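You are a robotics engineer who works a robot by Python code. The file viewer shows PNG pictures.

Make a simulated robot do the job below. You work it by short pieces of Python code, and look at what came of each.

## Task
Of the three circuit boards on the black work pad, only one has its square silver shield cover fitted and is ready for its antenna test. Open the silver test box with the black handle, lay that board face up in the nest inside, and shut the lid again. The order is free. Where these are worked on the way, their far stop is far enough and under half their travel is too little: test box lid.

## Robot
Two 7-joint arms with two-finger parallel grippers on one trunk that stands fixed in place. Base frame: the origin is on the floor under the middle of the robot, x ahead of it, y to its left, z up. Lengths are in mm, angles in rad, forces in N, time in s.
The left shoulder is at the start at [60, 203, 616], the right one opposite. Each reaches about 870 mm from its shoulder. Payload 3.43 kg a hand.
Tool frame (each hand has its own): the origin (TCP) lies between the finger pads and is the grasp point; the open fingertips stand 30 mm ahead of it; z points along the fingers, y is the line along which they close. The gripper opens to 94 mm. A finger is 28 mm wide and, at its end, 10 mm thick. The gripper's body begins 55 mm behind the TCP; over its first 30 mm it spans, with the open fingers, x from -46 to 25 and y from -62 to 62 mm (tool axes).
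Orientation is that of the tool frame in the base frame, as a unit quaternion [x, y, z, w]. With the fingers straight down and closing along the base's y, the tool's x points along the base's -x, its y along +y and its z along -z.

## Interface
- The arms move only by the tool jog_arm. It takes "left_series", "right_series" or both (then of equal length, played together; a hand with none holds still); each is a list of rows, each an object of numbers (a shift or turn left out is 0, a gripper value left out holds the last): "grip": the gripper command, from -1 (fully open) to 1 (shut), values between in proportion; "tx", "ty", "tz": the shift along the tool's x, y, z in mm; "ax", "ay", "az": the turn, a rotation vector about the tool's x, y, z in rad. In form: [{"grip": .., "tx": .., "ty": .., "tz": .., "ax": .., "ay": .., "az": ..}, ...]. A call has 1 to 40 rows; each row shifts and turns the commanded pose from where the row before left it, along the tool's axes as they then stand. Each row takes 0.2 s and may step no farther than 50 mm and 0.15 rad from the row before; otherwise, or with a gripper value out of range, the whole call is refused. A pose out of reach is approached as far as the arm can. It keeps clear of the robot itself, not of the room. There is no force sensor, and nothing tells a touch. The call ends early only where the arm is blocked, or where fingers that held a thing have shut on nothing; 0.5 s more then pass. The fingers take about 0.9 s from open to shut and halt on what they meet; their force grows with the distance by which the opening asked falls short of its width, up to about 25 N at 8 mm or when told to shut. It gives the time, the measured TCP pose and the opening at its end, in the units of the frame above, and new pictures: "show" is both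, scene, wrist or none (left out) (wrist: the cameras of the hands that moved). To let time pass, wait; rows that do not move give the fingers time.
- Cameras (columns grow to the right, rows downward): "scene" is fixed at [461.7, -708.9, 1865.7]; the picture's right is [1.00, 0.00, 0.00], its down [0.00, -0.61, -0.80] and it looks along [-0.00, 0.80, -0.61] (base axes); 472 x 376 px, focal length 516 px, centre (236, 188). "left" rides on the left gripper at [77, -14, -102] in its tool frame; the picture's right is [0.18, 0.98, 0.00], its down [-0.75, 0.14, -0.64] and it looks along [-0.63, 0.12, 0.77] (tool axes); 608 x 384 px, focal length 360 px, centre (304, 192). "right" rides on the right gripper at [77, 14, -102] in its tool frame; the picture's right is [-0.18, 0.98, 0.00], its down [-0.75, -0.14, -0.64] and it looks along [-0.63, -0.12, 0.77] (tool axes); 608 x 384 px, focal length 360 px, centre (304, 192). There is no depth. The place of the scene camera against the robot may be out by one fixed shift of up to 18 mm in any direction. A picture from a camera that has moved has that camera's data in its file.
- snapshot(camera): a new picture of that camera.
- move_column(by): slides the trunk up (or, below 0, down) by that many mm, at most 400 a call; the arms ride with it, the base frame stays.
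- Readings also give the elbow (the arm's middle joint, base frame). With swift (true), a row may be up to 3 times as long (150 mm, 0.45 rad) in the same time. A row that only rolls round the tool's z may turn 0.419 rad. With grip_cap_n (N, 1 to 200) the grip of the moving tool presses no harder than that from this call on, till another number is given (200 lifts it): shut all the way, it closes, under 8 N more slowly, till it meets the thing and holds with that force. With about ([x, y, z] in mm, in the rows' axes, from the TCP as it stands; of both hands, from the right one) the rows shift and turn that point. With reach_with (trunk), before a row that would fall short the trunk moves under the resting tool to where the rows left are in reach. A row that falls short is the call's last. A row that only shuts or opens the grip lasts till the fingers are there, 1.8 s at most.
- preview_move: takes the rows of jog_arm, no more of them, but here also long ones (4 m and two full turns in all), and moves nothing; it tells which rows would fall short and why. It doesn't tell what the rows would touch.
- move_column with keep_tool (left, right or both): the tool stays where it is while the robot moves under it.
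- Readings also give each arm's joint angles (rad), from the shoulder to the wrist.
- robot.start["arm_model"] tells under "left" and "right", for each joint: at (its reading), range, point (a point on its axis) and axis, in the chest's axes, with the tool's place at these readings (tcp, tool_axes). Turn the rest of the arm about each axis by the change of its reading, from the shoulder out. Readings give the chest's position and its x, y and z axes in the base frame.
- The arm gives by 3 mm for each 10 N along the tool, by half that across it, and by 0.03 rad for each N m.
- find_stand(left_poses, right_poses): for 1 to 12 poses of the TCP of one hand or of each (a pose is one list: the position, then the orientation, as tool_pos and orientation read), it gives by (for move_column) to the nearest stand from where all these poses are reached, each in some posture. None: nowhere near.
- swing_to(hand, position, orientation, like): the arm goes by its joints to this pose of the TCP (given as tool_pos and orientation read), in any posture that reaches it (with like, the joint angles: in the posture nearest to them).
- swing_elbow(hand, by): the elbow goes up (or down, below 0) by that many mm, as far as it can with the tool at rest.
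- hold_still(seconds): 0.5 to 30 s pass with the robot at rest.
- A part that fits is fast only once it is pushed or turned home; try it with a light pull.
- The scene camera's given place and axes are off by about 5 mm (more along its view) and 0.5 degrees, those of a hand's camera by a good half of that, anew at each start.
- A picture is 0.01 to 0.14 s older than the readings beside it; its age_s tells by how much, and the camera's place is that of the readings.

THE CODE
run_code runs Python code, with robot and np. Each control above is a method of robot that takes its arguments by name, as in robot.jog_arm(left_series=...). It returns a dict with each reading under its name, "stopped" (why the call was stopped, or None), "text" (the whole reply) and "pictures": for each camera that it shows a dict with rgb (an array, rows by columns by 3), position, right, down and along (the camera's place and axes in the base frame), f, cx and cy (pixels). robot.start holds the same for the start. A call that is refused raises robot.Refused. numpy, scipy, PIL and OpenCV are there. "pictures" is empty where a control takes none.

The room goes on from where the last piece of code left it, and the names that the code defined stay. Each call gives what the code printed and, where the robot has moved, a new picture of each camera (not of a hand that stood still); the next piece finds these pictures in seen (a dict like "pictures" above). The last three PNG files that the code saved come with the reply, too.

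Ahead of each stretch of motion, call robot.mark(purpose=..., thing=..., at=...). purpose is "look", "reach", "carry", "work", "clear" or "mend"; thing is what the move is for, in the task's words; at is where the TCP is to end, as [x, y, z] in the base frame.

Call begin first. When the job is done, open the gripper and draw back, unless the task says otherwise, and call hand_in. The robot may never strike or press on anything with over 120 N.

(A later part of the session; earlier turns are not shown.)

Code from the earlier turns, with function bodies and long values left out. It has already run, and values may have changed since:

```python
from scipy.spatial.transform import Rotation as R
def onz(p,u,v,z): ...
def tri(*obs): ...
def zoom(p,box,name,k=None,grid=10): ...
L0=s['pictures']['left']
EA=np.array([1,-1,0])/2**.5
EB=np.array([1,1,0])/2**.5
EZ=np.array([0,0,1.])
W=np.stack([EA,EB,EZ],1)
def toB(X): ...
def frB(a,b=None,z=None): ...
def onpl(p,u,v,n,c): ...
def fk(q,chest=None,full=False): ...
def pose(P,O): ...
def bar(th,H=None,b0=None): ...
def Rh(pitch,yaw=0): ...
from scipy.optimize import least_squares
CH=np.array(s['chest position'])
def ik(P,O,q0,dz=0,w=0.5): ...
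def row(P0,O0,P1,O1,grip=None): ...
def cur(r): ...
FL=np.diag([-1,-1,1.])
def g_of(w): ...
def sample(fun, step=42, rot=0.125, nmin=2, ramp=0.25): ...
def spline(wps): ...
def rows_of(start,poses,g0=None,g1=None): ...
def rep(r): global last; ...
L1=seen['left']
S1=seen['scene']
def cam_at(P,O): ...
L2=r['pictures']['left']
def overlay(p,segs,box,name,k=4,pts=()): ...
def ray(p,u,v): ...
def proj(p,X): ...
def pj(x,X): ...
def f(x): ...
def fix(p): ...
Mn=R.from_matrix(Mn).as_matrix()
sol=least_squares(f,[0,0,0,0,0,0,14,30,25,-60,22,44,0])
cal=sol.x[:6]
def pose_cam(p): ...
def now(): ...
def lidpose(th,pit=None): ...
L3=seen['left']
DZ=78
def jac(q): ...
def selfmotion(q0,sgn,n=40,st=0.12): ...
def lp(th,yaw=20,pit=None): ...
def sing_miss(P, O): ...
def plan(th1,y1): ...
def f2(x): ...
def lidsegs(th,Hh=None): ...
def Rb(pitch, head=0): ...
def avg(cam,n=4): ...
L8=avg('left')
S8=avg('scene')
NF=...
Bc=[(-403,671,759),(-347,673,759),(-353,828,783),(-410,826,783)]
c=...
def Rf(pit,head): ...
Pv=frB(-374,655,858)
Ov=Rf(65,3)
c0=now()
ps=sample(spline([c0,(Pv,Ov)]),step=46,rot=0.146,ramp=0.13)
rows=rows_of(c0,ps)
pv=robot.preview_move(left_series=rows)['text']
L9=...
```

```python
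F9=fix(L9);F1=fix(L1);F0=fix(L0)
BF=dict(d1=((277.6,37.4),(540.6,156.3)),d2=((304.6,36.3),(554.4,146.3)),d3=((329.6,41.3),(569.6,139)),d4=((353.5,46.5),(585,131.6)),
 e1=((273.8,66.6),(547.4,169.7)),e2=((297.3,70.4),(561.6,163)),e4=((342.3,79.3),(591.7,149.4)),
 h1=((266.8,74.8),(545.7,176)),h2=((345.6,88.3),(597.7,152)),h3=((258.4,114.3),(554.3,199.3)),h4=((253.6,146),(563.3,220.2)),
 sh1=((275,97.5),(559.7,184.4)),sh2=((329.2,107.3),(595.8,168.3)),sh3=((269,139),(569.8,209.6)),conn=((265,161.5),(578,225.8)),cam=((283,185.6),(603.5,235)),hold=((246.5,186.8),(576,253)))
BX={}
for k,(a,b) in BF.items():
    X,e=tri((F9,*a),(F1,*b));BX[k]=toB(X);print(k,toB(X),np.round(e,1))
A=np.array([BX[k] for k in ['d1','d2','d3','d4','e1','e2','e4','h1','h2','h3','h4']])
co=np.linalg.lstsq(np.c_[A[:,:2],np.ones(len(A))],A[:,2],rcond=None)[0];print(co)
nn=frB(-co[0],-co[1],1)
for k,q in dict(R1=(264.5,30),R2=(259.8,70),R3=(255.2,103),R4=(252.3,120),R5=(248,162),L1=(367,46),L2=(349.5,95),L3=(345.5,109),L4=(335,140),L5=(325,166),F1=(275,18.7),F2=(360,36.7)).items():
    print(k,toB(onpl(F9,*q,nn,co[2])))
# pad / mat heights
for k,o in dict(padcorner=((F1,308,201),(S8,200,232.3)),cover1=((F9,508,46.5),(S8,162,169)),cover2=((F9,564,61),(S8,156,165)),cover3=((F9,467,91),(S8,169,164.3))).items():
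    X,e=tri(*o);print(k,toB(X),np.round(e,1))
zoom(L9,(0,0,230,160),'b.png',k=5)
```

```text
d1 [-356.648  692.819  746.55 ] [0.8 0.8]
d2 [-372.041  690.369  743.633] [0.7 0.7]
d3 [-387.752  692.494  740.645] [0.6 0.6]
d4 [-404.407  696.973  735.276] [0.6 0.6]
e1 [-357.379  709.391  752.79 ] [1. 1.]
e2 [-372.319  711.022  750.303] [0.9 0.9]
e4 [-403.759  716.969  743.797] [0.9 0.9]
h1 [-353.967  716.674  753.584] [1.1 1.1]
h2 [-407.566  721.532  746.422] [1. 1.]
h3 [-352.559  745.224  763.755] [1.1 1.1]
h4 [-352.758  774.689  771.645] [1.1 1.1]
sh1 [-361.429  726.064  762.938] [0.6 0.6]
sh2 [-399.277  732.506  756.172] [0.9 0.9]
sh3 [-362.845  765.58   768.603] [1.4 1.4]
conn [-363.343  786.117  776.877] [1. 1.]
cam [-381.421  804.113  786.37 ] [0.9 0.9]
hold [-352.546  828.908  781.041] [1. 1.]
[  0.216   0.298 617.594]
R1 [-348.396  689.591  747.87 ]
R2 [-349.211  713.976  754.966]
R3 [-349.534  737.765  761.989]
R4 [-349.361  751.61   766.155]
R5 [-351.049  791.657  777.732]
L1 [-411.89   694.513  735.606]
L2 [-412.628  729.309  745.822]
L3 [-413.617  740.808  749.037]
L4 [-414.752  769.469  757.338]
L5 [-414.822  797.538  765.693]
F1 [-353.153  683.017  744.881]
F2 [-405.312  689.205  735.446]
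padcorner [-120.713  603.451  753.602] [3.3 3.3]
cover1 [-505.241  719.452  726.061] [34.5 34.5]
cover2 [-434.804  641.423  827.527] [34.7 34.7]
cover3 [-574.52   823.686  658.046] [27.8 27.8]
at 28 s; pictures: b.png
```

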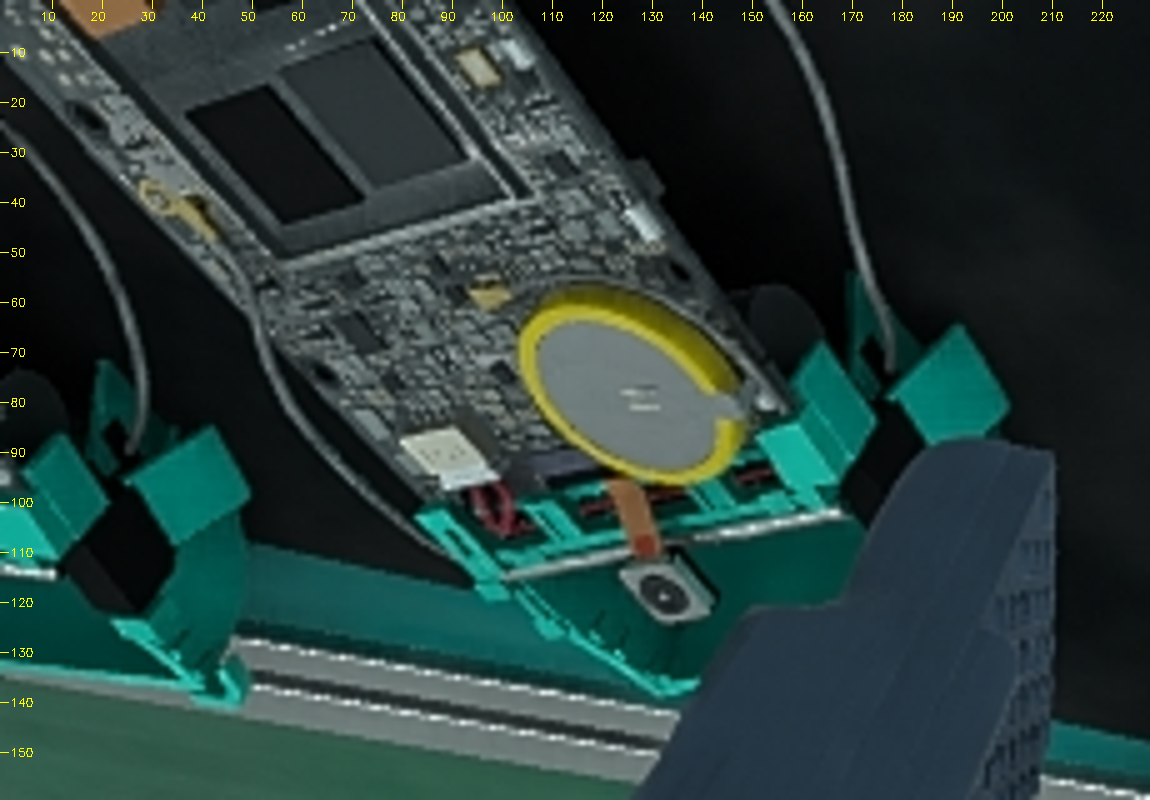

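```python
from scipy.ndimage import map_coordinates, gaussian_filter
def edge_pts(p,a,b,n=30,half=5,ch=None):
    im=p['rgb'].astype(float);g=gaussian_filter(im.mean(2) if ch is None else im[:,:,ch],0.8)
    a=np.array(a,float);b=np.array(b,float);e=(b-a)/np.linalg.norm(b-a);nn=np.array([-e[1],e[0]]);out=[]
    ts=np.arange(-half,half+.01,.1)
    for u in np.linspace(0,1,n):
        c=a+(b-a)*u;pr=np.mean([map_coordinates(g,((c+e*k)[None]+ts[:,None]*nn)[:,::-1].T,order=3,mode='nearest') for k in (-1.5,0,1.5)],0)
        d=np.abs(np.gradient(pr));out.append(c+nn*ts[np.argmax(d)])
    return np.array(out)
lines=[np.vstack([edge_pts(L1,(232,236),(405,147),ch=0),edge_pts(L1,(450,123),(603,41),ch=0)]),
       np.vstack([edge_pts(L0,(310,248),(400,204),ch=0),edge_pts(L0,(485,165),(603,111),ch=0)]),
       np.vstack([edge_pts(L8,(4,146),(100,176),ch=0),edge_pts(L8,(205,208),(375,258),ch=0)])]
def und(uv,k,c=(304,192),f=359.5):
    x=(np.array(uv,float)+.5-c)/f;r2=(x**2).sum(-1,keepdims=True);return x*(1+k*r2)*f+c-.5
def lres(P):
    P=P-P.mean(0);return P@np.linalg.svd(P,full_matrices=False)[2][1]
for l in lines:
    print(np.round(lres(l)[::4],1),[(k,round(float(lres(und(l,k)).std()),2)) for k in (-.05,0,.03,.06,.09,.12,.15)])
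zoom(L0,(555,175,608,290),'a.png',k=9,grid=5)
zoom(L9,(420,30,608,240),'b.png',k=5,grid=10)
zoom(S1,(120,125,215,205),'c.png',k=12,grid=5)
```

```text
[-0.   0.1 -0.   0.1  0.1  0.   0.1  0.1 -0.   0.   0.1  0.  -0.1 -0.1
 -0.1] [(-0.05, 0.07), (0, 0.07), (0.03, 0.07), (0.06, 0.08), (0.09, 0.09), (0.12, 0.1), (0.15, 0.11)]
[-0.1 -0.   0.  -0.   0.  -0.  -0.1 -0.   0.   0.   0.   0.   0.  -0.1
  0. ] [(-0.05, 0.17), (0, 0.05), (0.03, 0.09), (0.06, 0.16), (0.09, 0.23), (0.12, 0.3), (0.15, 0.37)]
[ 0.   0.  -0.  -0.   0.   0.   0.1 -0.  -0.1 -0.1 -0.  -0.   0.1 -0.
 -0. ] [(-0.05, 0.18), (0, 0.03), (0.03, 0.11), (0.06, 0.21), (0.09, 0.31), (0.12, 0.4), (0.15, 0.49)]
at 28 s; pictures: a.png, b.png, c.png
```

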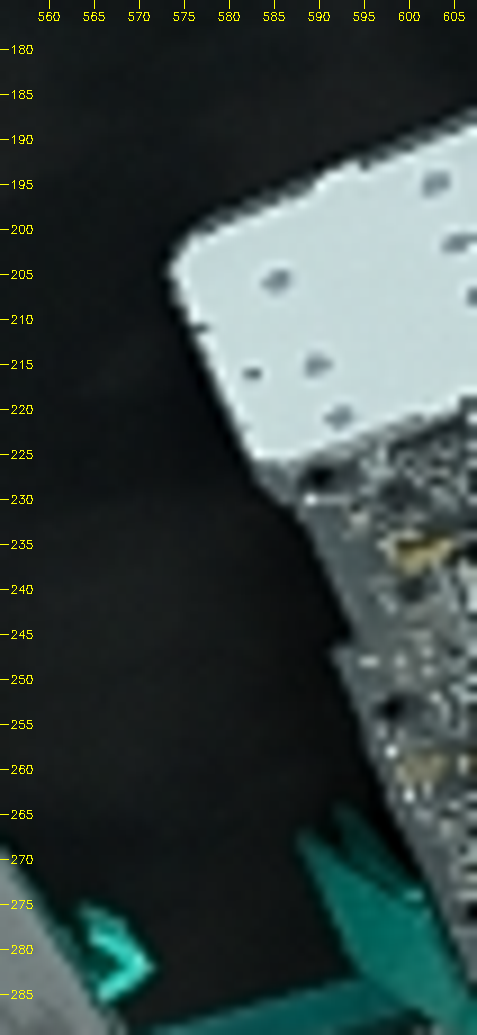

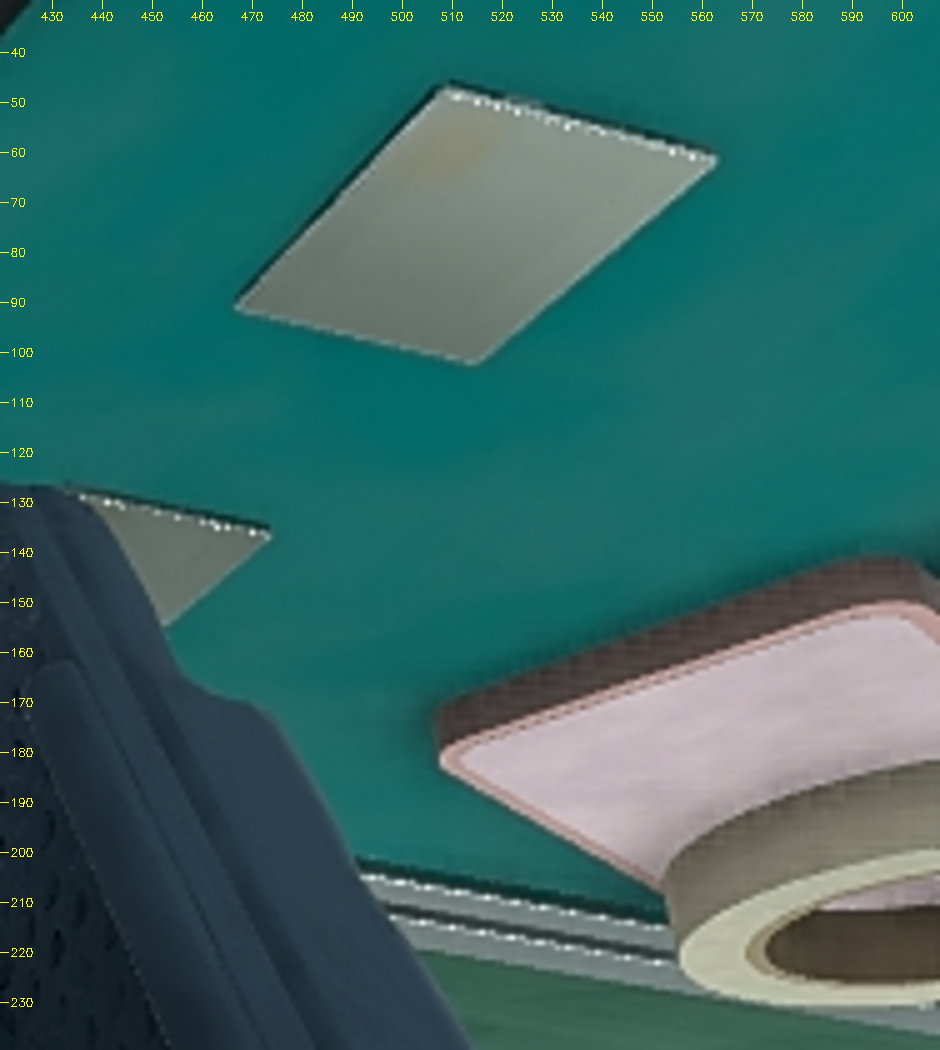

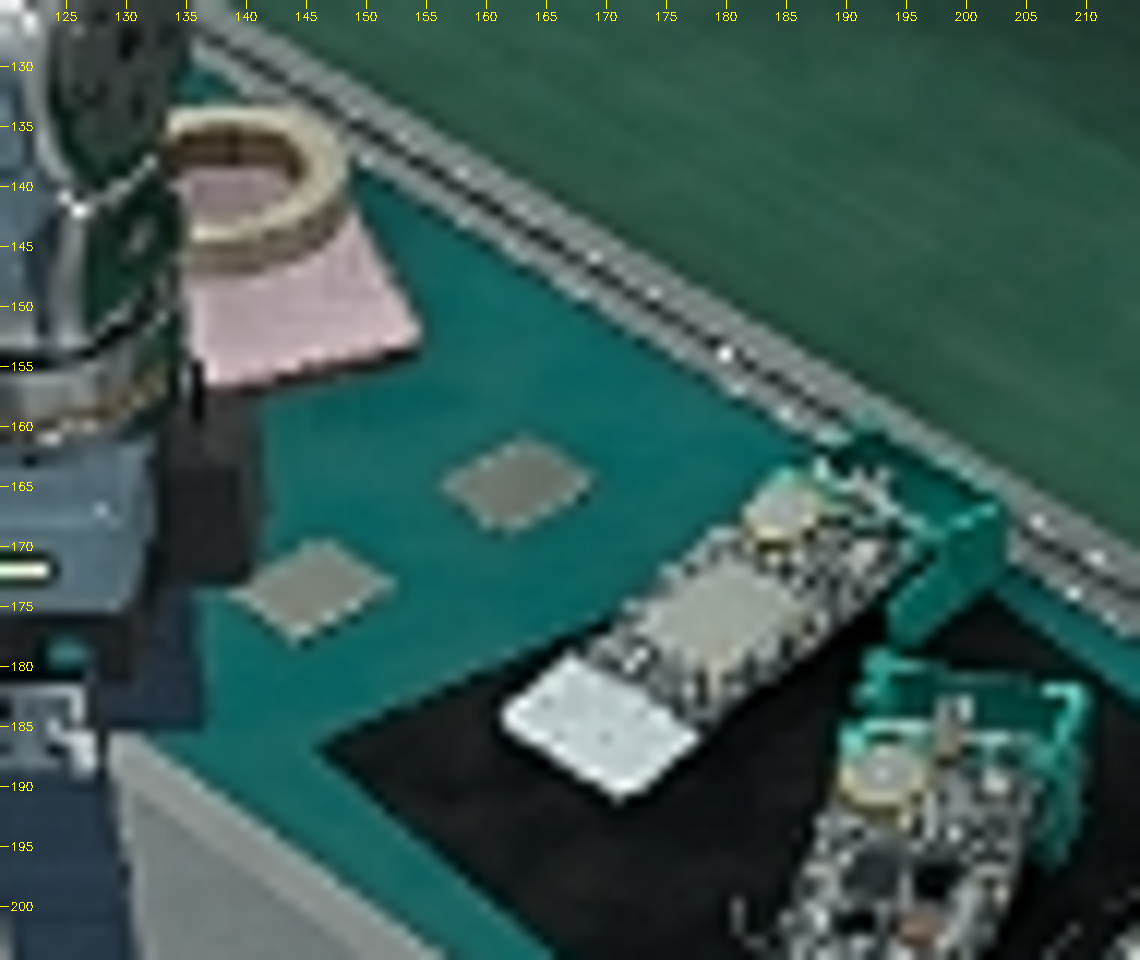

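```python
OBS={}
def ob(n,p,q,sg=0.7):OBS.setdefault(n,[]).append((p,np.array(q,float),sg))
for k,(a,b) in BF.items():ob(k,'L9',a);ob(k,'L1',b)
for k,q in dict(d1=(585.3,205.6),d2=(603,194.8),e1=(592.2,221),h1=(589.7,227.7),h3=(598.3,253.3)).items():ob(k,'L0',q)
for k,q in dict(sh1=(179,180.3),sh2=(172.3,176.3),sh3=(186.8,175.3),conn=(191.3,170.6),hold=(202.7,166.5)).items():ob(k,'S',q,.6)
for k,a,b in [('wnR',(265,19),(171.3,191.5)),('wnL',(369,41),(160.7,184.3)),('wfR',(260,69),(178,185.7)),('wfL',(353.3,86.3),(167,178.7)),('coin',(305.3,166.5),(184.8,166.5)),
  ('c1',(508,47.5),(144.5,178.3)),('c2',(563.5,62),(138.3,173.8)),('c3',(466.5,91.3),(152.7,173.2)),('c4',(515.5,102.7),(146.3,169)),('c5',(474,137),(155.8,164.7)),('pink',(506.5,183),(155,152.7))]:
    ob(k,'L9',a,1);ob(k,'S',b,.5)
for k,(a,b) in NF.items():ob(k,'L8',a);ob(k,'S',b,.5)
for k,a,b in [('rootL',(339,34),(268,264.2)),('rootR',(305,151),(295.8,283.3)),('topR',(326,179),(307.3,283.3)),('seamR',(265,154),(305.8,298.5)),('cornL',(316,66),(260.3,270.7)),('cornR',(287,183),(288,290.3))]:
    ob(k,'L2',a,2.5);ob(k,'S',b,.8)
ob('rootL','L3',(361,56),2.5)
ob('foot','L0',(301,118),2);ob('foot','L1',(301,107),2);ob('foot','S',(271.8,363.5),1)
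ob('padc','L1',(307,201),1);ob('padc','S',(199.8,232.5),.7)
CAMS=dict(L0=L0,L1=L1,L2=L2,L3=L3,L8=L8,L9=L9,S=S8)
def fixh(p,c):
    M0=np.stack([p['right'],p['down'],p['along']],1);O=M0@Mn.T;M=O@R.from_rotvec(c[3:]).as_matrix()@Mn
    q=dict(p);q.update(position=p['position']+O@c[:3],right=M[:,0],down=M[:,1],along=M[:,2]);return q
def fixs(p,c):
    M=R.from_rotvec(c[3:]).as_matrix();q=dict(p);q.update(position=p['position']+c[:3],right=M@p['right'],down=M@p['down'],along=M@p['along']);return q
def BA():
    global cal,scal,PT
    names=list(OBS);X0=np.array([tri(*[((fix(CAMS[c]) if c!='S' else CAMS[c]),*q) for c,q,_ in OBS[n]])[0] for n in names])
    def res(x):
        C={k:(fixs(p,x[13:19]) if k=='S' else fixh(p,x[:6])) for k,p in CAMS.items()};X=x[19:].reshape(-1,3)
        e=[(proj(C[c],X[i])-q)/sg for i,n in enumerate(names) for c,q,sg in OBS[n]]
        Z={n:X[i][2] for i,n in enumerate(names)}
        flat=[(Z[a]-Z[b])/0.7 for a,b in [('d2','d3'),('d3','d4'),('e1','e2'),('e2','e4'),('h1','h2'),('sh1','sh2'),('wnR','wnL'),('wfR','wfL'),('c1','c2'),('c2','c3'),('c3','c4'),('c4','c5'),('labBL','labBR'),('labBL','labFR'),('labBL','labFL'),('labBL','blkFRbot'),('labBL','blkFLbot')]]
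        return np.r_[np.concatenate(e),f(x[:13]),x[13:16]/9,x[16:19]/0.006,flat]
    r=least_squares(res,np.r_[sol.x,np.zeros(6),X0.ravel()],x_scale='jac',loss='soft_l1')
    cal=r.x[:6];scal=r.x[13:19];PT={n:toB(v) for n,v in zip(names,r.x[19:].reshape(-1,3))}
    print(cal,scal,np.sqrt((r.fun**2).mean()))
BA()
for k,v in PT.items():print(k,v.round(1))
```

```text
[ 3.421 -4.905 -2.371 -0.003 -0.003 -0.001] [ 0.549 -1.511 -0.425 -0.001 -0.001 -0.   ] 0.49370593795127427
d1 [-355.8  681.3  760.5]
d2 [-369.8  676.6  760.2]
d3 [-383.6  675.9  760.1]
d4 [-397.1  675.6  760. ]
e1 [-356.8  699.3  764.3]
e2 [-370.6  698.   764.2]
e4 [-398.   697.1  764.2]
h1 [-353.6  706.2  765.1]
h2 [-402.   702.9  765.2]
h3 [-352.7  736.5  772.6]
h4 [-353.6  771.5  775.8]
sh1 [-361.6  722.1  767.8]
sh2 [-396.8  720.6  767.8]
sh3 [-363.5  762.3  772.9]
conn [-364.4  784.5  780. ]
cam [-383.   805.1  788. ]
hold [-354.   830.2  782.7]
wnR [-347.8  676.6  754.4]
wnL [-405.7  674.6  754.4]
wfR [-349.3  707.7  760.4]
wfL [-407.6  705.1  760.4]
coin [-395.7  780.5  780.5]
c1 [-479.9  658.1  753.2]
c2 [-515.8  658.1  753.3]
c3 [-480.3  695.3  753.3]
c4 [-516.4  695.3  753.3]
c5 [-516.1  737.7  753.3]
pink [-579.1  781.8  759.9]
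labBL [188.8 686.7 762.9]
labBR [244.6 686.5 762.9]
labFR [244.9 670.4 762.8]
labFL [188.5 670.3 763. ]
pinL [194.8 643.2 763.7]
pinR [237.  643.3 763.8]
ULout [175.8 658.6 767.8]
URin [249.6 658.6 768.2]
blkFRtop [242.5 802.  779. ]
blkFRbot [241.9 801.7 762.9]
blkFLtop [189.6 801.6 779.1]
blkFLbot [189.4 801.6 763.1]
blkBRtop [242.  814.6 779.2]
rootL [168.4 610.2 812.5]
rootR [269.4 610.2 814. ]
topR [301.8 616.5 836.1]
seamR [304.4 614.7 780.2]
cornL [167.3 579.7 811.5]
cornR [269.7 577.9 813.3]
foot [ 40.5 820.9 -16.7]
padc [-118.6  604.4  750.4]
at 28 s; pictures: none, as the robot has not moved
```

```python
Og=Rf(65,2);tipc=frB(-380,761,765.5);Pg=tipc-30*Og[:,2];print(toB(Pg))
Ppre=Pg+frB(0.6,-17,45)
c0=now()
ps=sample(spline([c0,(Ppre,Og)]),step=30)
rows=rows_of(c0,ps)
pv=robot.preview_move(left_series=rows+rows_of(ps[-1],[(Pg,Og)]))['text'];print(len(rows),pv)
if pv.startswith('every'):
    robot.mark(purpose='reach',thing='circuit board with the silver shield cover',at=[float(v) for v in Pg])
    rep(robot.jog_arm(left_series=rows));cmd=ps[-1];print(toB(cmd[0]),toB(now()[0]))
    L10=avg('left');overlay(fix(L10),[],(190,0,430,190),'a.png',k=6,pts=[PT[k] for k in BF])
```

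```text
[-379.558  748.329  792.689]
4 every row is in reach
stopped None t 29.7 TCP(bench) [-378.726  731.573  837.6  ] z [-0.016  0.419 -0.908] y [-0.999 -0.04  -0.001] w 84.3 q [1.538, 0.274, 0.475, 0.883, -0.129, 1.279, -0.365] elbow [-246.427  359.14   954.9  ] trunk [-249.0, 1.0]
[-378.958  731.329  837.689] [-377.357  731.549  838.284]
at 30 s; pictures: scene, left, a.png
```

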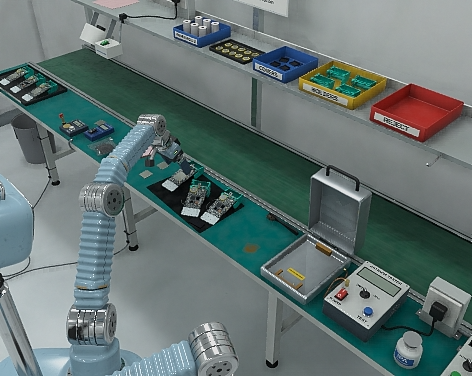

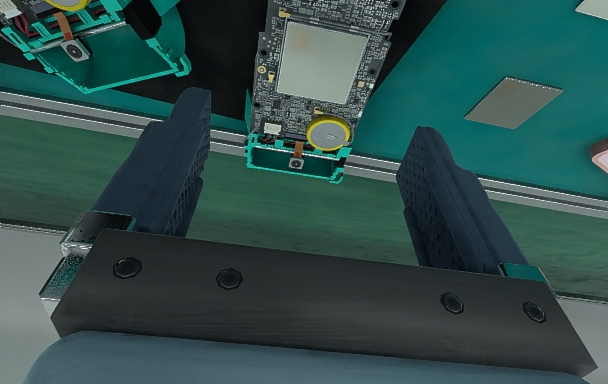

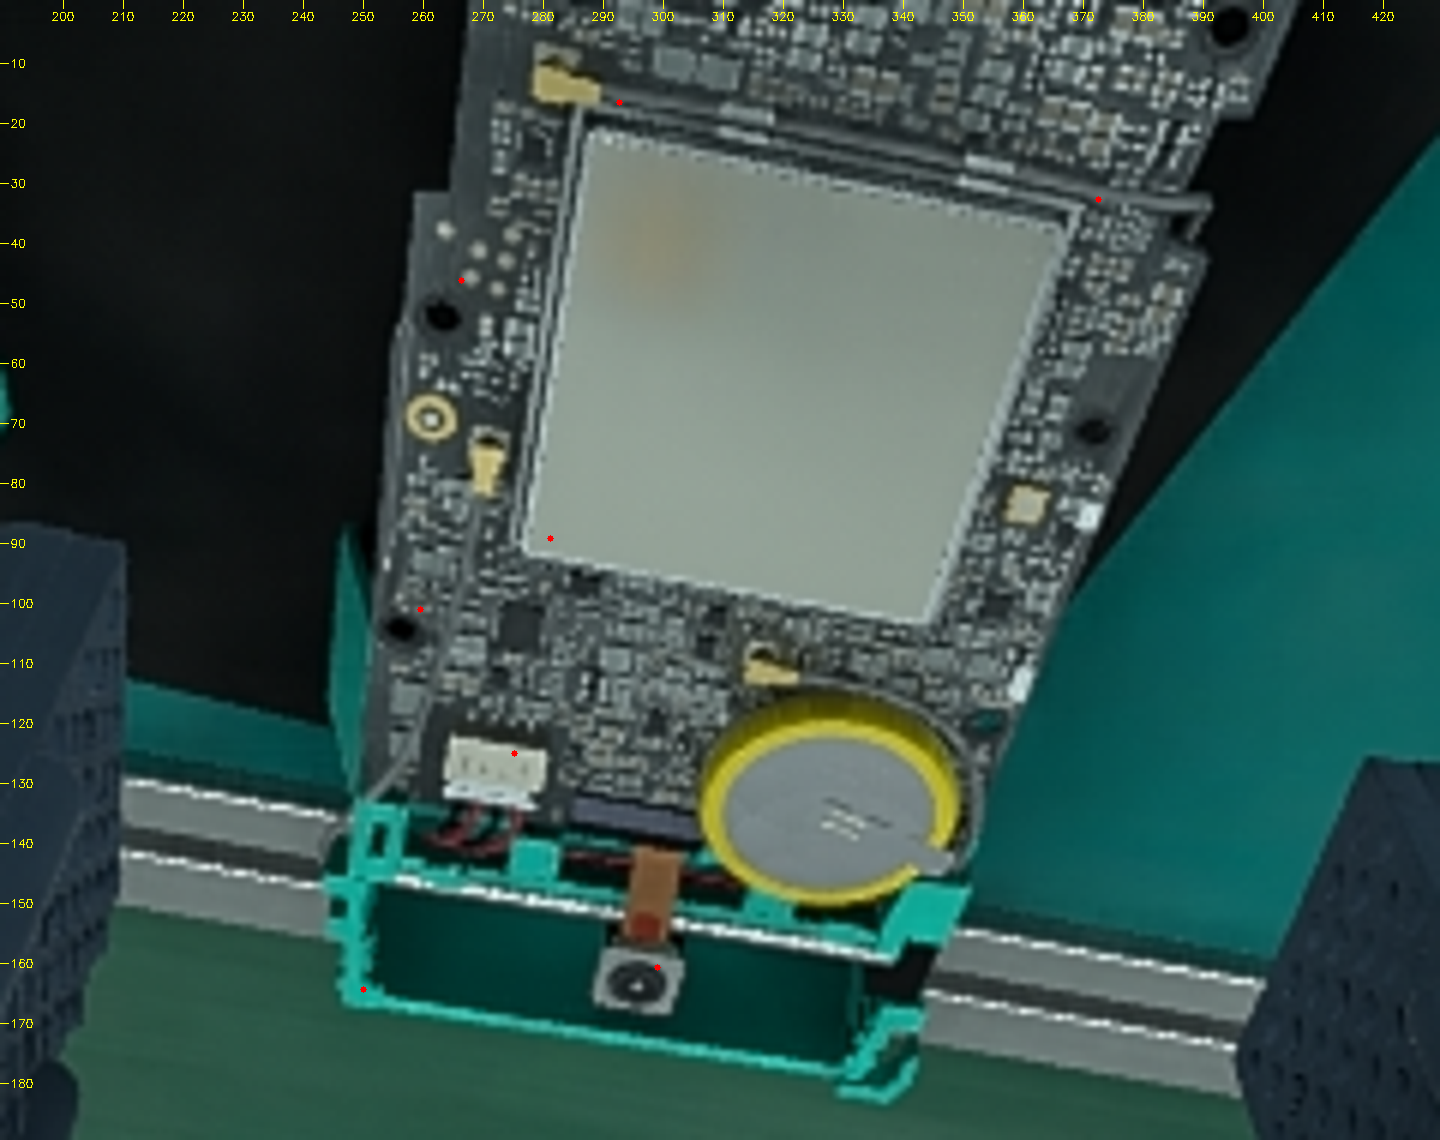

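```python
CAMS['L10']=L10
for k,q in dict(h2=(394.3,3.6),h3=(263.4,52.3),h4=(256.2,104.3),sh1=(287.3,20.5),sh2=(367.7,37.3),sh3=(277,91.5),conn=(272,128),cam=(295.7,163.6),hold=(246.5,166.7),coin=(327.8,135),c5=(564,91.5)).items():ob(k,'L10',q,1)
for k,a,b in [('h5',(334,126.7),(371.7,71.3)),('ring',(257.2,124.3),(261.3,69)),('sq',(326.8,134),(360.7,83.4)),('sh4',(316.5,146.3),(344.5,103.3)),('w1',(334,135.6),(371,85.4)),('holdL',(316.3,199),(337.5,183.2)),('notch',(255.5,102.4),(258.7,31.5)),('tipg',(247.3,129.7),(247.3,87))]:
    ob(k,'L9',a);ob(k,'L10',b,1)
ob('tipg','L0',(587.3,266.7),1);ob('tipg','L1',(549.3,216.7),1);ob('notch','L0',(591.3,246.5),1);ob('notch','L1',(548,193.8),1)
for k,a,b in [('c6',(506,77.5),(161.3,169.3)),('c7',(464,118),(169.2,164.8)),('c8',(514,129.5),(163.5,160.4))]:ob(k,'L10',a,1.2);ob(k,'S',b,.5)
FLAT=[('d2','d3'),('d3','d4'),('e1','e2'),('e2','e4'),('h1','h2'),('sh1','sh2'),('sh3','sh4'),('wnR','wnL'),('wfR','wfL'),('c1','c2'),('c2','c3'),('c3','c4'),('c4','c5'),('c5','c6'),('c6','c7'),('c7','c8'),('labBL','labBR'),('labBL','labFR'),('labBL','labFL'),('labBL','blkFRbot'),('labBL','blkFLbot')]
PLANE=['d1','d2','d3','d4','e1','e2','e4','h1','h2','h3','h4','h5','ring','notch','wfR','wfL','wnR','wnL']
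def BA():
    global cal,scal,PT,CF,PL
    names=list(OBS);X0=np.array([frB(PT[n]) if n in PT else tri(*[((fix(CAMS[c]) if c!='S' else CAMS[c]),*q) for c,q,_ in OBS[n]])[0] for n in names])
    hs=[k for k in CAMS if k!='S'];m=22+6*len(hs)
    def cams(x):
        C={k:fixs(fixh(CAMS[k],x[:6]),x[22+6*i:28+6*i]) for i,k in enumerate(hs)};C['S']=fixs(CAMS['S'],x[13:19]);return C
    def res(x):
        C=cams(x);X=x[m:].reshape(-1,3)
        e=[(proj(C[c],X[i])-q)/sg for i,n in enumerate(names) for c,q,sg in OBS[n]]
        Z={n:X[i] for i,n in enumerate(names)}
        flat=[(Z[a][2]-Z[b][2])/0.7 for a,b in FLAT]
        pl=[(Z[n][2]-x[19]-x[20]*(Z[n]@EB-760)-x[21]*(Z[n]@EA+380))/0.6 for n in PLANE]
        return np.r_[np.concatenate(e),f(x[:13]),x[13:16]/9,x[16:19]/0.006,flat,pl,x[21]/0.02,x[22:m]/np.tile([.8,.8,.8,.002,.002,.002],len(hs))]
    r=least_squares(res,np.r_[sol.x,np.zeros(6),772,.15,0,np.zeros(6*len(hs)),X0.ravel()],x_scale='jac',loss='soft_l1',max_nfev=25)
    cal=r.x[:6];scal=r.x[13:19];PL=r.x[19:22];PT={n:toB(v) for n,v in zip(names,r.x[m:].reshape(-1,3))};CF=cams(r.x)
    print(cal,scal,PL,np.sqrt((r.fun**2).mean()))
BA()
for k,v in PT.items():print(k,v.round(1),end='; ')
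nn=frB(-PL[2],-PL[1],1);cc=PL[0]-760*PL[1]+380*PL[2];print()
for k,q in dict(R1=(264.5,30),R2=(259.8,70),R3=(255.2,103),R4=(252.3,120),R5=(248,162),L1=(367,46),L2=(349.5,95),L3=(345.5,109),L4=(335,140),L5=(325,166),F1=(275,19.5),F2=(360,37.5)).items():
    print(k,toB(onpl(CF['L9'],*q,nn,cc)).round(1),end='; ')
print()
for k,q in dict(R3=(258.5,33),R4=(255,60),R5=(249.7,128),L3=(390.8,43),L4=(369,97),L5=(354,135)).items():
    print(k,toB(onpl(CF['L10'],*q,nn,cc)).round(1),end='; ')
```

```text
[ 2.788 -4.301 -2.017 -0.002 -0.001  0.002] [ 0.596 -0.922 -0.914 -0.001  0.001 -0.002] [771.437   0.189  -0.006] 0.3510860024706187
d1 [-355.5  685.3  757.1]; d2 [-369.9  680.9  756.4]; d3 [-384.   680.4  756.4]; d4 [-397.9  680.   756.4]; e1 [-356.5  704.   760.7]; e2 [-370.6  703.   760.6]; e4 [-398.7  702.1  760.6]; h1 [-353.2  710.7  761.8]; h2 [-402.7  708.1  761.7]; h3 [-352.4  743.3  768.2]; h4 [-352.9  775.1  774.2]; sh1 [-360.8  723.3  767.8]; sh2 [-396.3  722.1  767.7]; sh3 [-362.5  762.2  773.7]; conn [-363.5  785.4  780.2]; cam [-382.2  807.8  787.4]; hold [-352.7  830.3  783.4]; wnR [-347.3  676.7  755.5]; wnL [-405.   674.8  755.5]; wfR [-348.7  707.8  761.3]; wfL [-406.9  705.4  761.3]; coin [-395.   780.8  781.2]; c1 [-478.   657.6  755.6]; c2 [-513.4  657.8  755.7]; c3 [-478.3  694.4  755.7]; c4 [-514.   694.5  755.7]; c5 [-513.8  736.8  755.7]; pink [-577.2  782.   761. ]; labBL [188.6 686.8 762.2]; labBR [244.3 686.5 762.2]; labFR [244.5 670.4 762.1]; labFL [188.2 670.4 762.3]; pinL [194.5 643.3 763.1]; pinR [236.6 643.4 763. ]; ULout [175.5 658.7 767.3]; URin [249.2 658.6 767.5]; blkFRtop [242.5 801.9 778.2]; blkFRbot [241.8 801.6 762.2]; blkFLtop [189.6 801.6 778.5]; blkFLbot [189.4 801.7 762.4]; blkBRtop [242.  814.6 778.4]; rootL [168.5 609.9 812.6]; rootR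 [269.2 610.1 813.6]; topR [301.5 616.4 835.5]; seamR [304.  614.6 779.6]; cornL [167.3 579.5 811.6]; cornR [269.4 577.7 812.9]; foot [ 40.6 818.3 -14.8]; padc [-118.5  604.6  750.8]; h5 [-405.4  740.6  768. ]; ring [-352.7  752.6  769.9]; sq [-402.1  747.1  770.7]; sh4 [-398.1  760.5  773.7]; w1 [-407.2  745.9  771.7]; holdL [-420.7  848.4  775.4]; notch [-349.1  733.7  766.2]; tipg [-345.9  787.8  752.8]; c6 [-478.3  736.4  755.7]; c7 [-478.2  772.8  755.7]; c8 [-514.   774.   755.7]; 
R1 [-347.9  682.9  756.7]; R2 [-348.7  708.5  761.5]; R3 [-349.   734.2  766.4]; R4 [-348.9  749.6  769.3]; R5 [-350.6  794.9  777.9]; L1 [-405.1  677.9  756.1]; L2 [-406.8  712.2  762.6]; L3 [-408.   723.7  764.7]; L4 [-410.   753.1  770.3]; L5 [-411.   783.1  776. ]; F1 [-352.5  675.7  755.3]; F2 [-399.5  674.2  755.3]; 
R3 [-349.1  734.4  766.4]; R4 [-349.1  748.4  769.1]; R5 [-351.1  793.4  777.6]; L3 [-408.3  724.7  764.9]; L4 [-409.8  755.4  770.7]; L5 [-411.4  783.2  776. ];
at 30 s; pictures: none, as the robot has not moved
```

```python
Og=Rf(65,2.4);tipc=frB(-380,762,764);Pg=tipc-30*Og[:,2]
c0=now()
ps=sample(spline([c0,(Pg,Og)]),step=16)
rows=rows_of(c0,ps,None,g_of(78))
robot.mark(purpose='reach',thing='circuit board with the silver shield cover',at=[float(v) for v in Pg])
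rep(robot.jog_arm(left_series=rows+[dict(),dict(grip=1)],grip_cap_n=18));cmd=ps[-1];Ggrasp=now();print(toB(cmd[0]),toB(Ggrasp[0]))
L11=avg('left');overlay(fix(L11),[],(190,0,460,230),'a.png',k=5,pts=[PT[k] for k in ['h3','h4','h5','ring','sq','sh1','sh2','sh3','sh4','conn','cam','hold','coin']])
```

```text
stopped None t 31.8 TCP(bench) [-380.989  748.826  791.4  ] z [-0.022  0.421 -0.907] y [-0.999 -0.044  0.004] w 59.2 q [1.524, 0.316, 0.454, 0.963, -0.141, 1.157, -0.363] elbow [-251.73   369.534  944.6  ] trunk [-249.0, 1.0]
[-379.469  749.333  791.189] [-381.705  749.787  790.816]
at 32 s; pictures: scene, left, a.png
```

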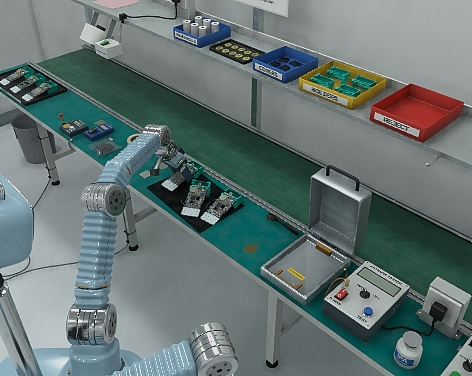

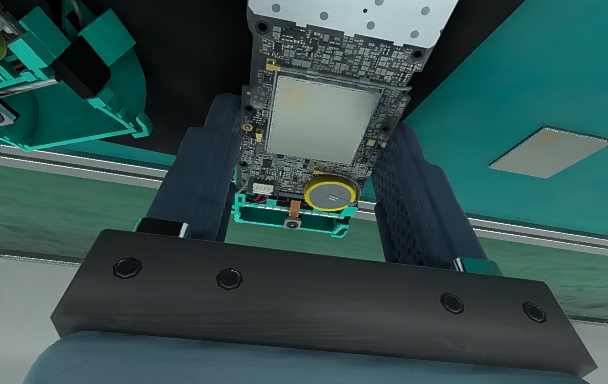

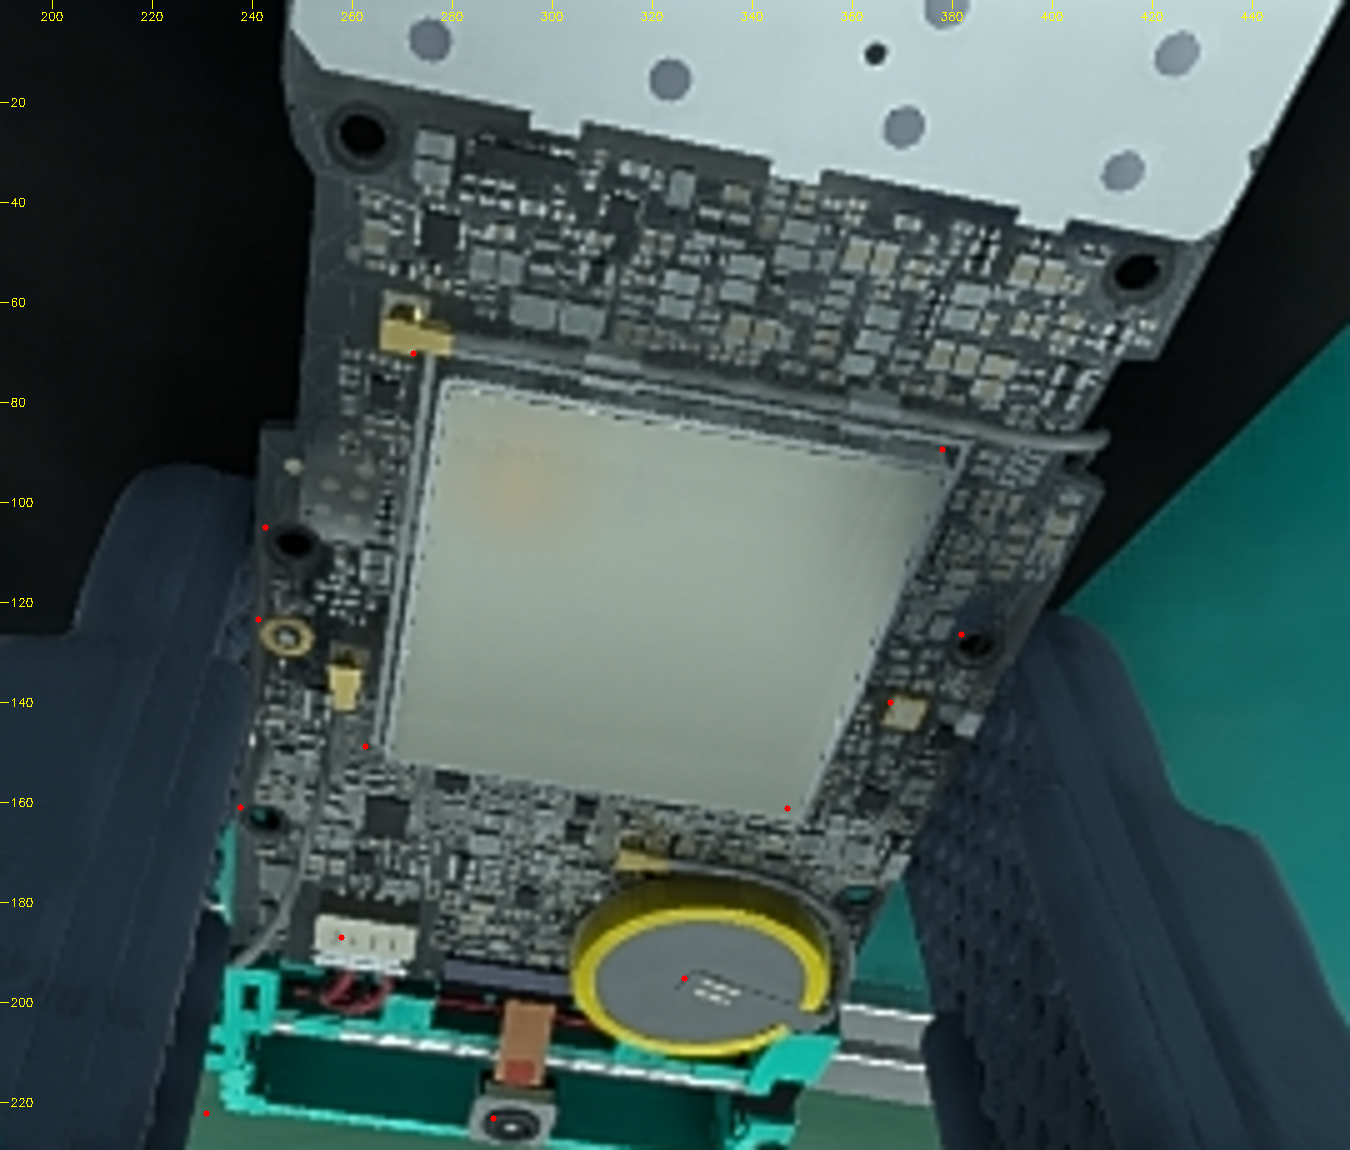

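```python
# board frame: origin on the centre line at mid length, at the level of its underside
Rbd=R.from_rotvec([0,0,np.radians(2.4)]).as_matrix()@W;Obd=frB(-379.8,755,753.5)
MB={k:Rbd.T@(frB(v)-Obd) for k,v in PT.items()}
def board_fit(p,obs,P0,R0):
    def rs(x):
        Rm=R.from_rotvec(x[3:]).as_matrix()@R0
        return np.r_[np.concatenate([proj(p,P0+x[:3]+Rm@MB[k])-q for k,q in obs.items()]),x[3:]/0.02]
    r=least_squares(rs,np.zeros(6),loss='soft_l1');return P0+r.x[:3],R.from_rotvec(r.x[3:]).as_matrix()@R0,r
o11=dict(e1=(275.7,7.6),e2=(323.5,15.4),e4=(414.3,33.8),h1=(262,26.5),h2=(417,54),h3=(248.3,108.2),h4=(242,163.3),h5=(384.2,128.4),ring=(247,126.6),sq=(370.5,142),conn=(262.5,188),cam=(291.6,224.5),sh1=(277.6,75.5),sh2=(380.5,94),sh3=(266.5,151.3),sh4=(349.5,163))
Pb_,Rb_,r=board_fit(fix(L11),o11,Obd,Rbd);print(toB(r.x[:3]),toB(r.x[3:]),np.abs(r.fun).max())
Pt,Ot=pose_cam(L11);tb=Ot.T@(Pb_-Pt);Rtb=Ot.T@Rb_;print(tb,R.from_matrix(Rtb).as_rotvec())
On=Rf(65,0);NC=frB(217,718.7,761)
Pn=NC-On@tb;print(toB(Pn))
c0=cmd
wps=[c0,(c0[0]+frB(0,-1,30),c0[1]),(frB(-340,738,860),Rf(65,2)),(frB(-100,715,870),Rf(65,1)),(frB(170,712,862),On),(Pn+40*EZ,On)]
ps=sample(spline(wps),step=42,ramp=0.25)
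rows=rows_of(c0,ps)
print([toB(p[0]).round().tolist() for p in ps])
pv=robot.preview_move(left_series=rows+rows_of(ps[-1],[(Pn,On)]))['text'];print(len(rows),pv)
if pv.startswith('every'):
    robot.mark(purpose='carry',thing='circuit board with the silver shield cover, to the nest',at=[float(v) for v in Pn])
    rep(robot.jog_arm(left_series=rows));cmd=ps[-1];print(toB(cmd[0]),toB(now()[0]))
    L12=avg('left');S12=avg('scene');zoom(L12,(0,0,608,260),'a.png',k=2,grid=20);zoom(S12,(240,200,370,315),'b.png',k=9)
```

```text
[-2.09   2.934 -1.082] [ 0.001 -0.006 -0.003] 0.8226860762767956
[ 8.765 -0.185 38.262] [ 1.983 -1.987 -0.444]
[216.815 710.474 799.381]
[[-379.0, 749.0, 795.0], [-379.0, 749.0, 807.0], [-379.0, 748.0, 827.0], [-362.0, 743.0, 848.0], [-330.0, 736.0, 861.0], [-290.0, 730.0, 865.0], [-249.0, 725.0, 867.0], [-207.0, 721.0, 869.0], [-166.0, 718.0, 869.0], [-125.0, 716.0, 870.0], [-83.0, 715.0, 870.0], [-42.0, 714.0, 870.0], [0.0, 714.0, 869.0], [42.0, 713.0, 868.0], [83.0, 713.0, 867.0], [124.0, 713.0, 865.0], [160.0, 712.0, 863.0], [186.0, 712.0, 857.0], [203.0, 711.0, 848.0], [213.0, 711.0, 841.0], [217.0, 710.0, 839.0]]
21 every row is in reach
stopped None t 36.4 TCP(bench) [215.95  709.935 838.4  ] z [-0.006  0.423 -0.906] y [-1.    -0.     0.007] w 59.3 q [0.234, 0.66, 0.686, 0.845, -1.117, 1.569, 0.932] elbow [-18.314 430.699 924.2  ] trunk [-249.0, 1.0]
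[216.815 710.474 839.381] [216.907 709.879 838.472]
at 36 s; pictures: scene, left, a.png, b.png
```

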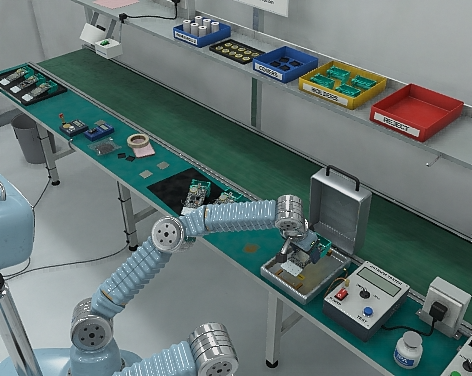

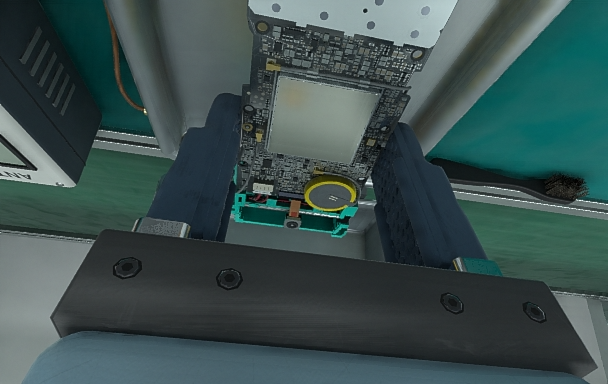

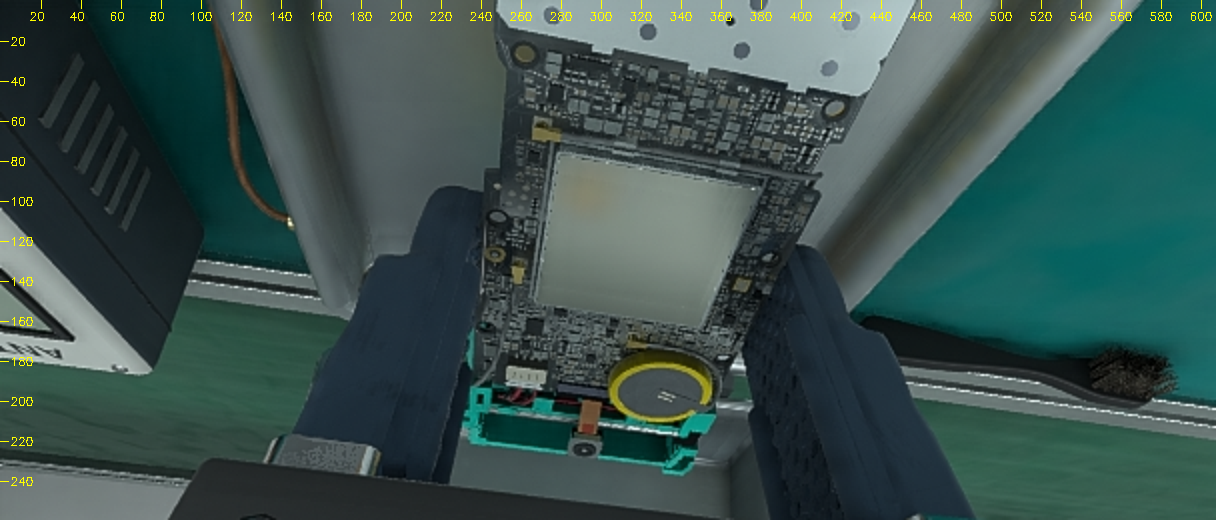

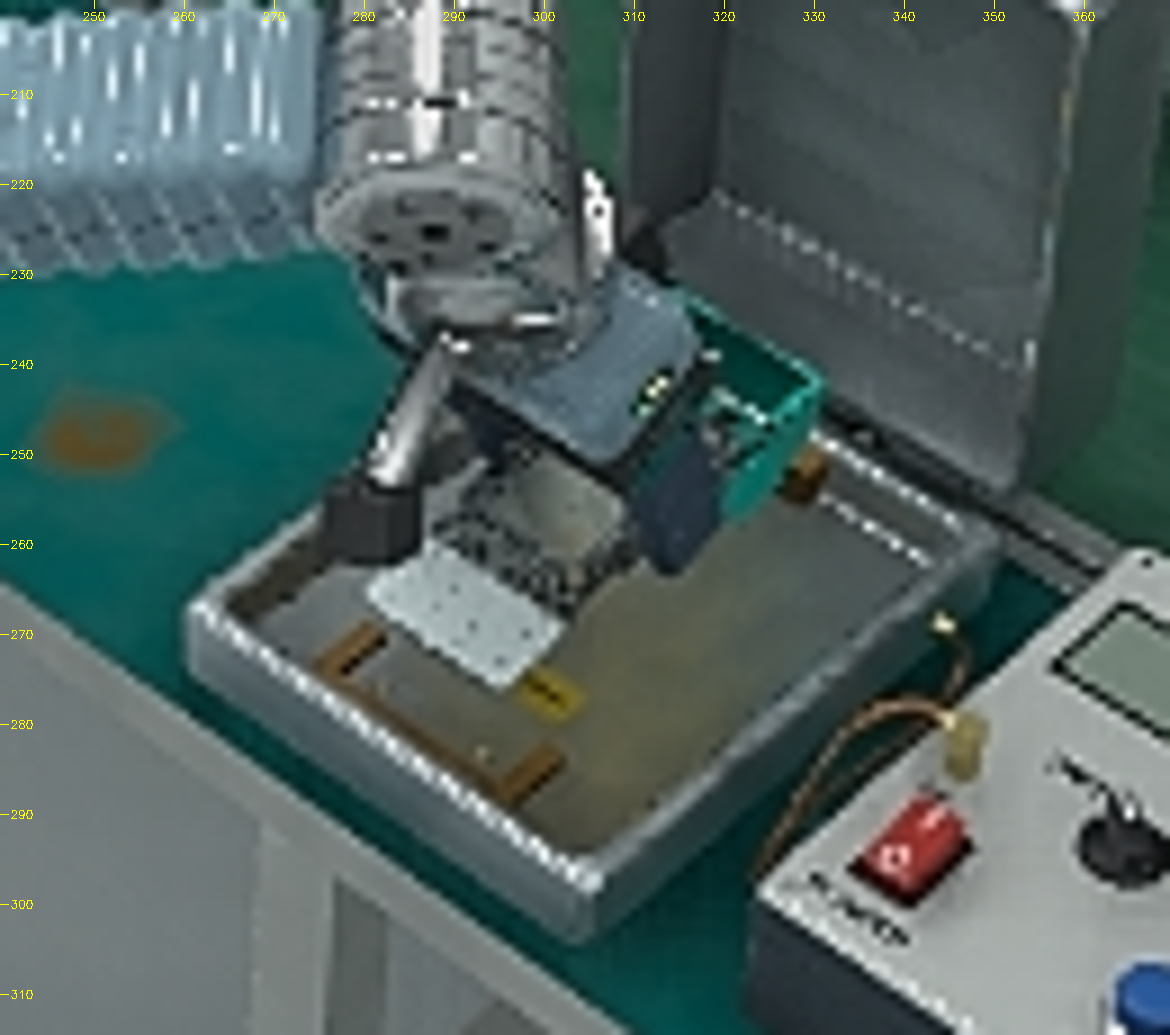

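```python
F12=fix(L12);SF=fixs(S12,scal)
er=edge_pts(L12,(122,45),(151,125),n=8,ch=0);el=edge_pts(L12,(565,6),(432,149),n=8,ch=0)
for z in (778,780):
    A=np.array([toB(onz(F12,*q,z)) for q in er]);B_=np.array([toB(onz(F12,*q,z)) for q in el]);print(z,A[:,:2].round(1).tolist(),B_[:,:2].round(1).tolist())
Pt,Ot=pose_cam(L12);Pb2=Pt+Ot@tb;Rb2=Ot@Rtb
bp={k:toB(Pb2+Rb2@MB[k]) for k in ['wnR','wnL','wfR','wfL','hold','tipg']};print(bp,toB(Pb2))
nestp=[PT[k] for k in NF]
down=[v-[0,0,toB(Pb2)[2]-762] for v in bp.values()]
overlay(SF,[[down[i] for i in (3,1,0,2,5,4)]],(265,225,345,300),'a.png',k=14,pts=list(bp.values())+nestp)
overlay(CF['L8'],[[down[i] for i in (3,1,0,2,5,4)]],(225,0,475,260),'b.png',k=4,pts=nestp)
print([toB(onz(CF['L8'],*q,779.5)).round(1) for q in [(232,190),(262,105),(296,8),(398,245),(440,125),(463,58)]])
zoom(L12,(90,60,230,180),'c.png',k=8)
```

```text
778 [[304.8, 723.7], [304.9, 730.5], [304.9, 737.9], [304.9, 745.8], [304.8, 754.4], [304.8, 763.8], [306.1, 775.0], [304.8, 785.3]] [[137.1, 666.0], [137.2, 674.8], [137.0, 684.9], [137.2, 696.2], [137.3, 709.3], [137.1, 724.7], [137.2, 742.7], [137.1, 764.4]]
780 [[303.7, 721.6], [303.7, 728.3], [303.7, 735.5], [303.8, 743.3], [303.7, 751.7], [303.7, 760.9], [304.9, 772.0], [303.6, 782.1]] [[138.7, 664.8], [138.8, 673.5], [138.7, 683.4], [138.8, 694.5], [138.9, 707.4], [138.7, 722.6], [138.9, 740.2], [138.7, 761.6]]
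{'wnR': array([246.069, 638.479, 801.836]), 'wnL': array([188.305, 639.119, 801.657]), 'wfR': array([245.981, 669.617, 807.826]), 'wfL': array([187.694, 669.754, 807.614]), 'hold': array([247.132, 792.094, 830.369]), 'tipg': array([252.252, 749.442, 799.62 ])} [216.947 718.136 800.097]
[array([128.7, 620.7, 779.5]), array([127.9, 686. , 779.5]), array([126.8, 761.2, 779.5]), array([302.2, 622. , 779.5]), array([302.1, 744.7, 779.5]), array([301.4, 813.9, 779.5])]
at 36 s; pictures: a.png, b.png, c.png
```

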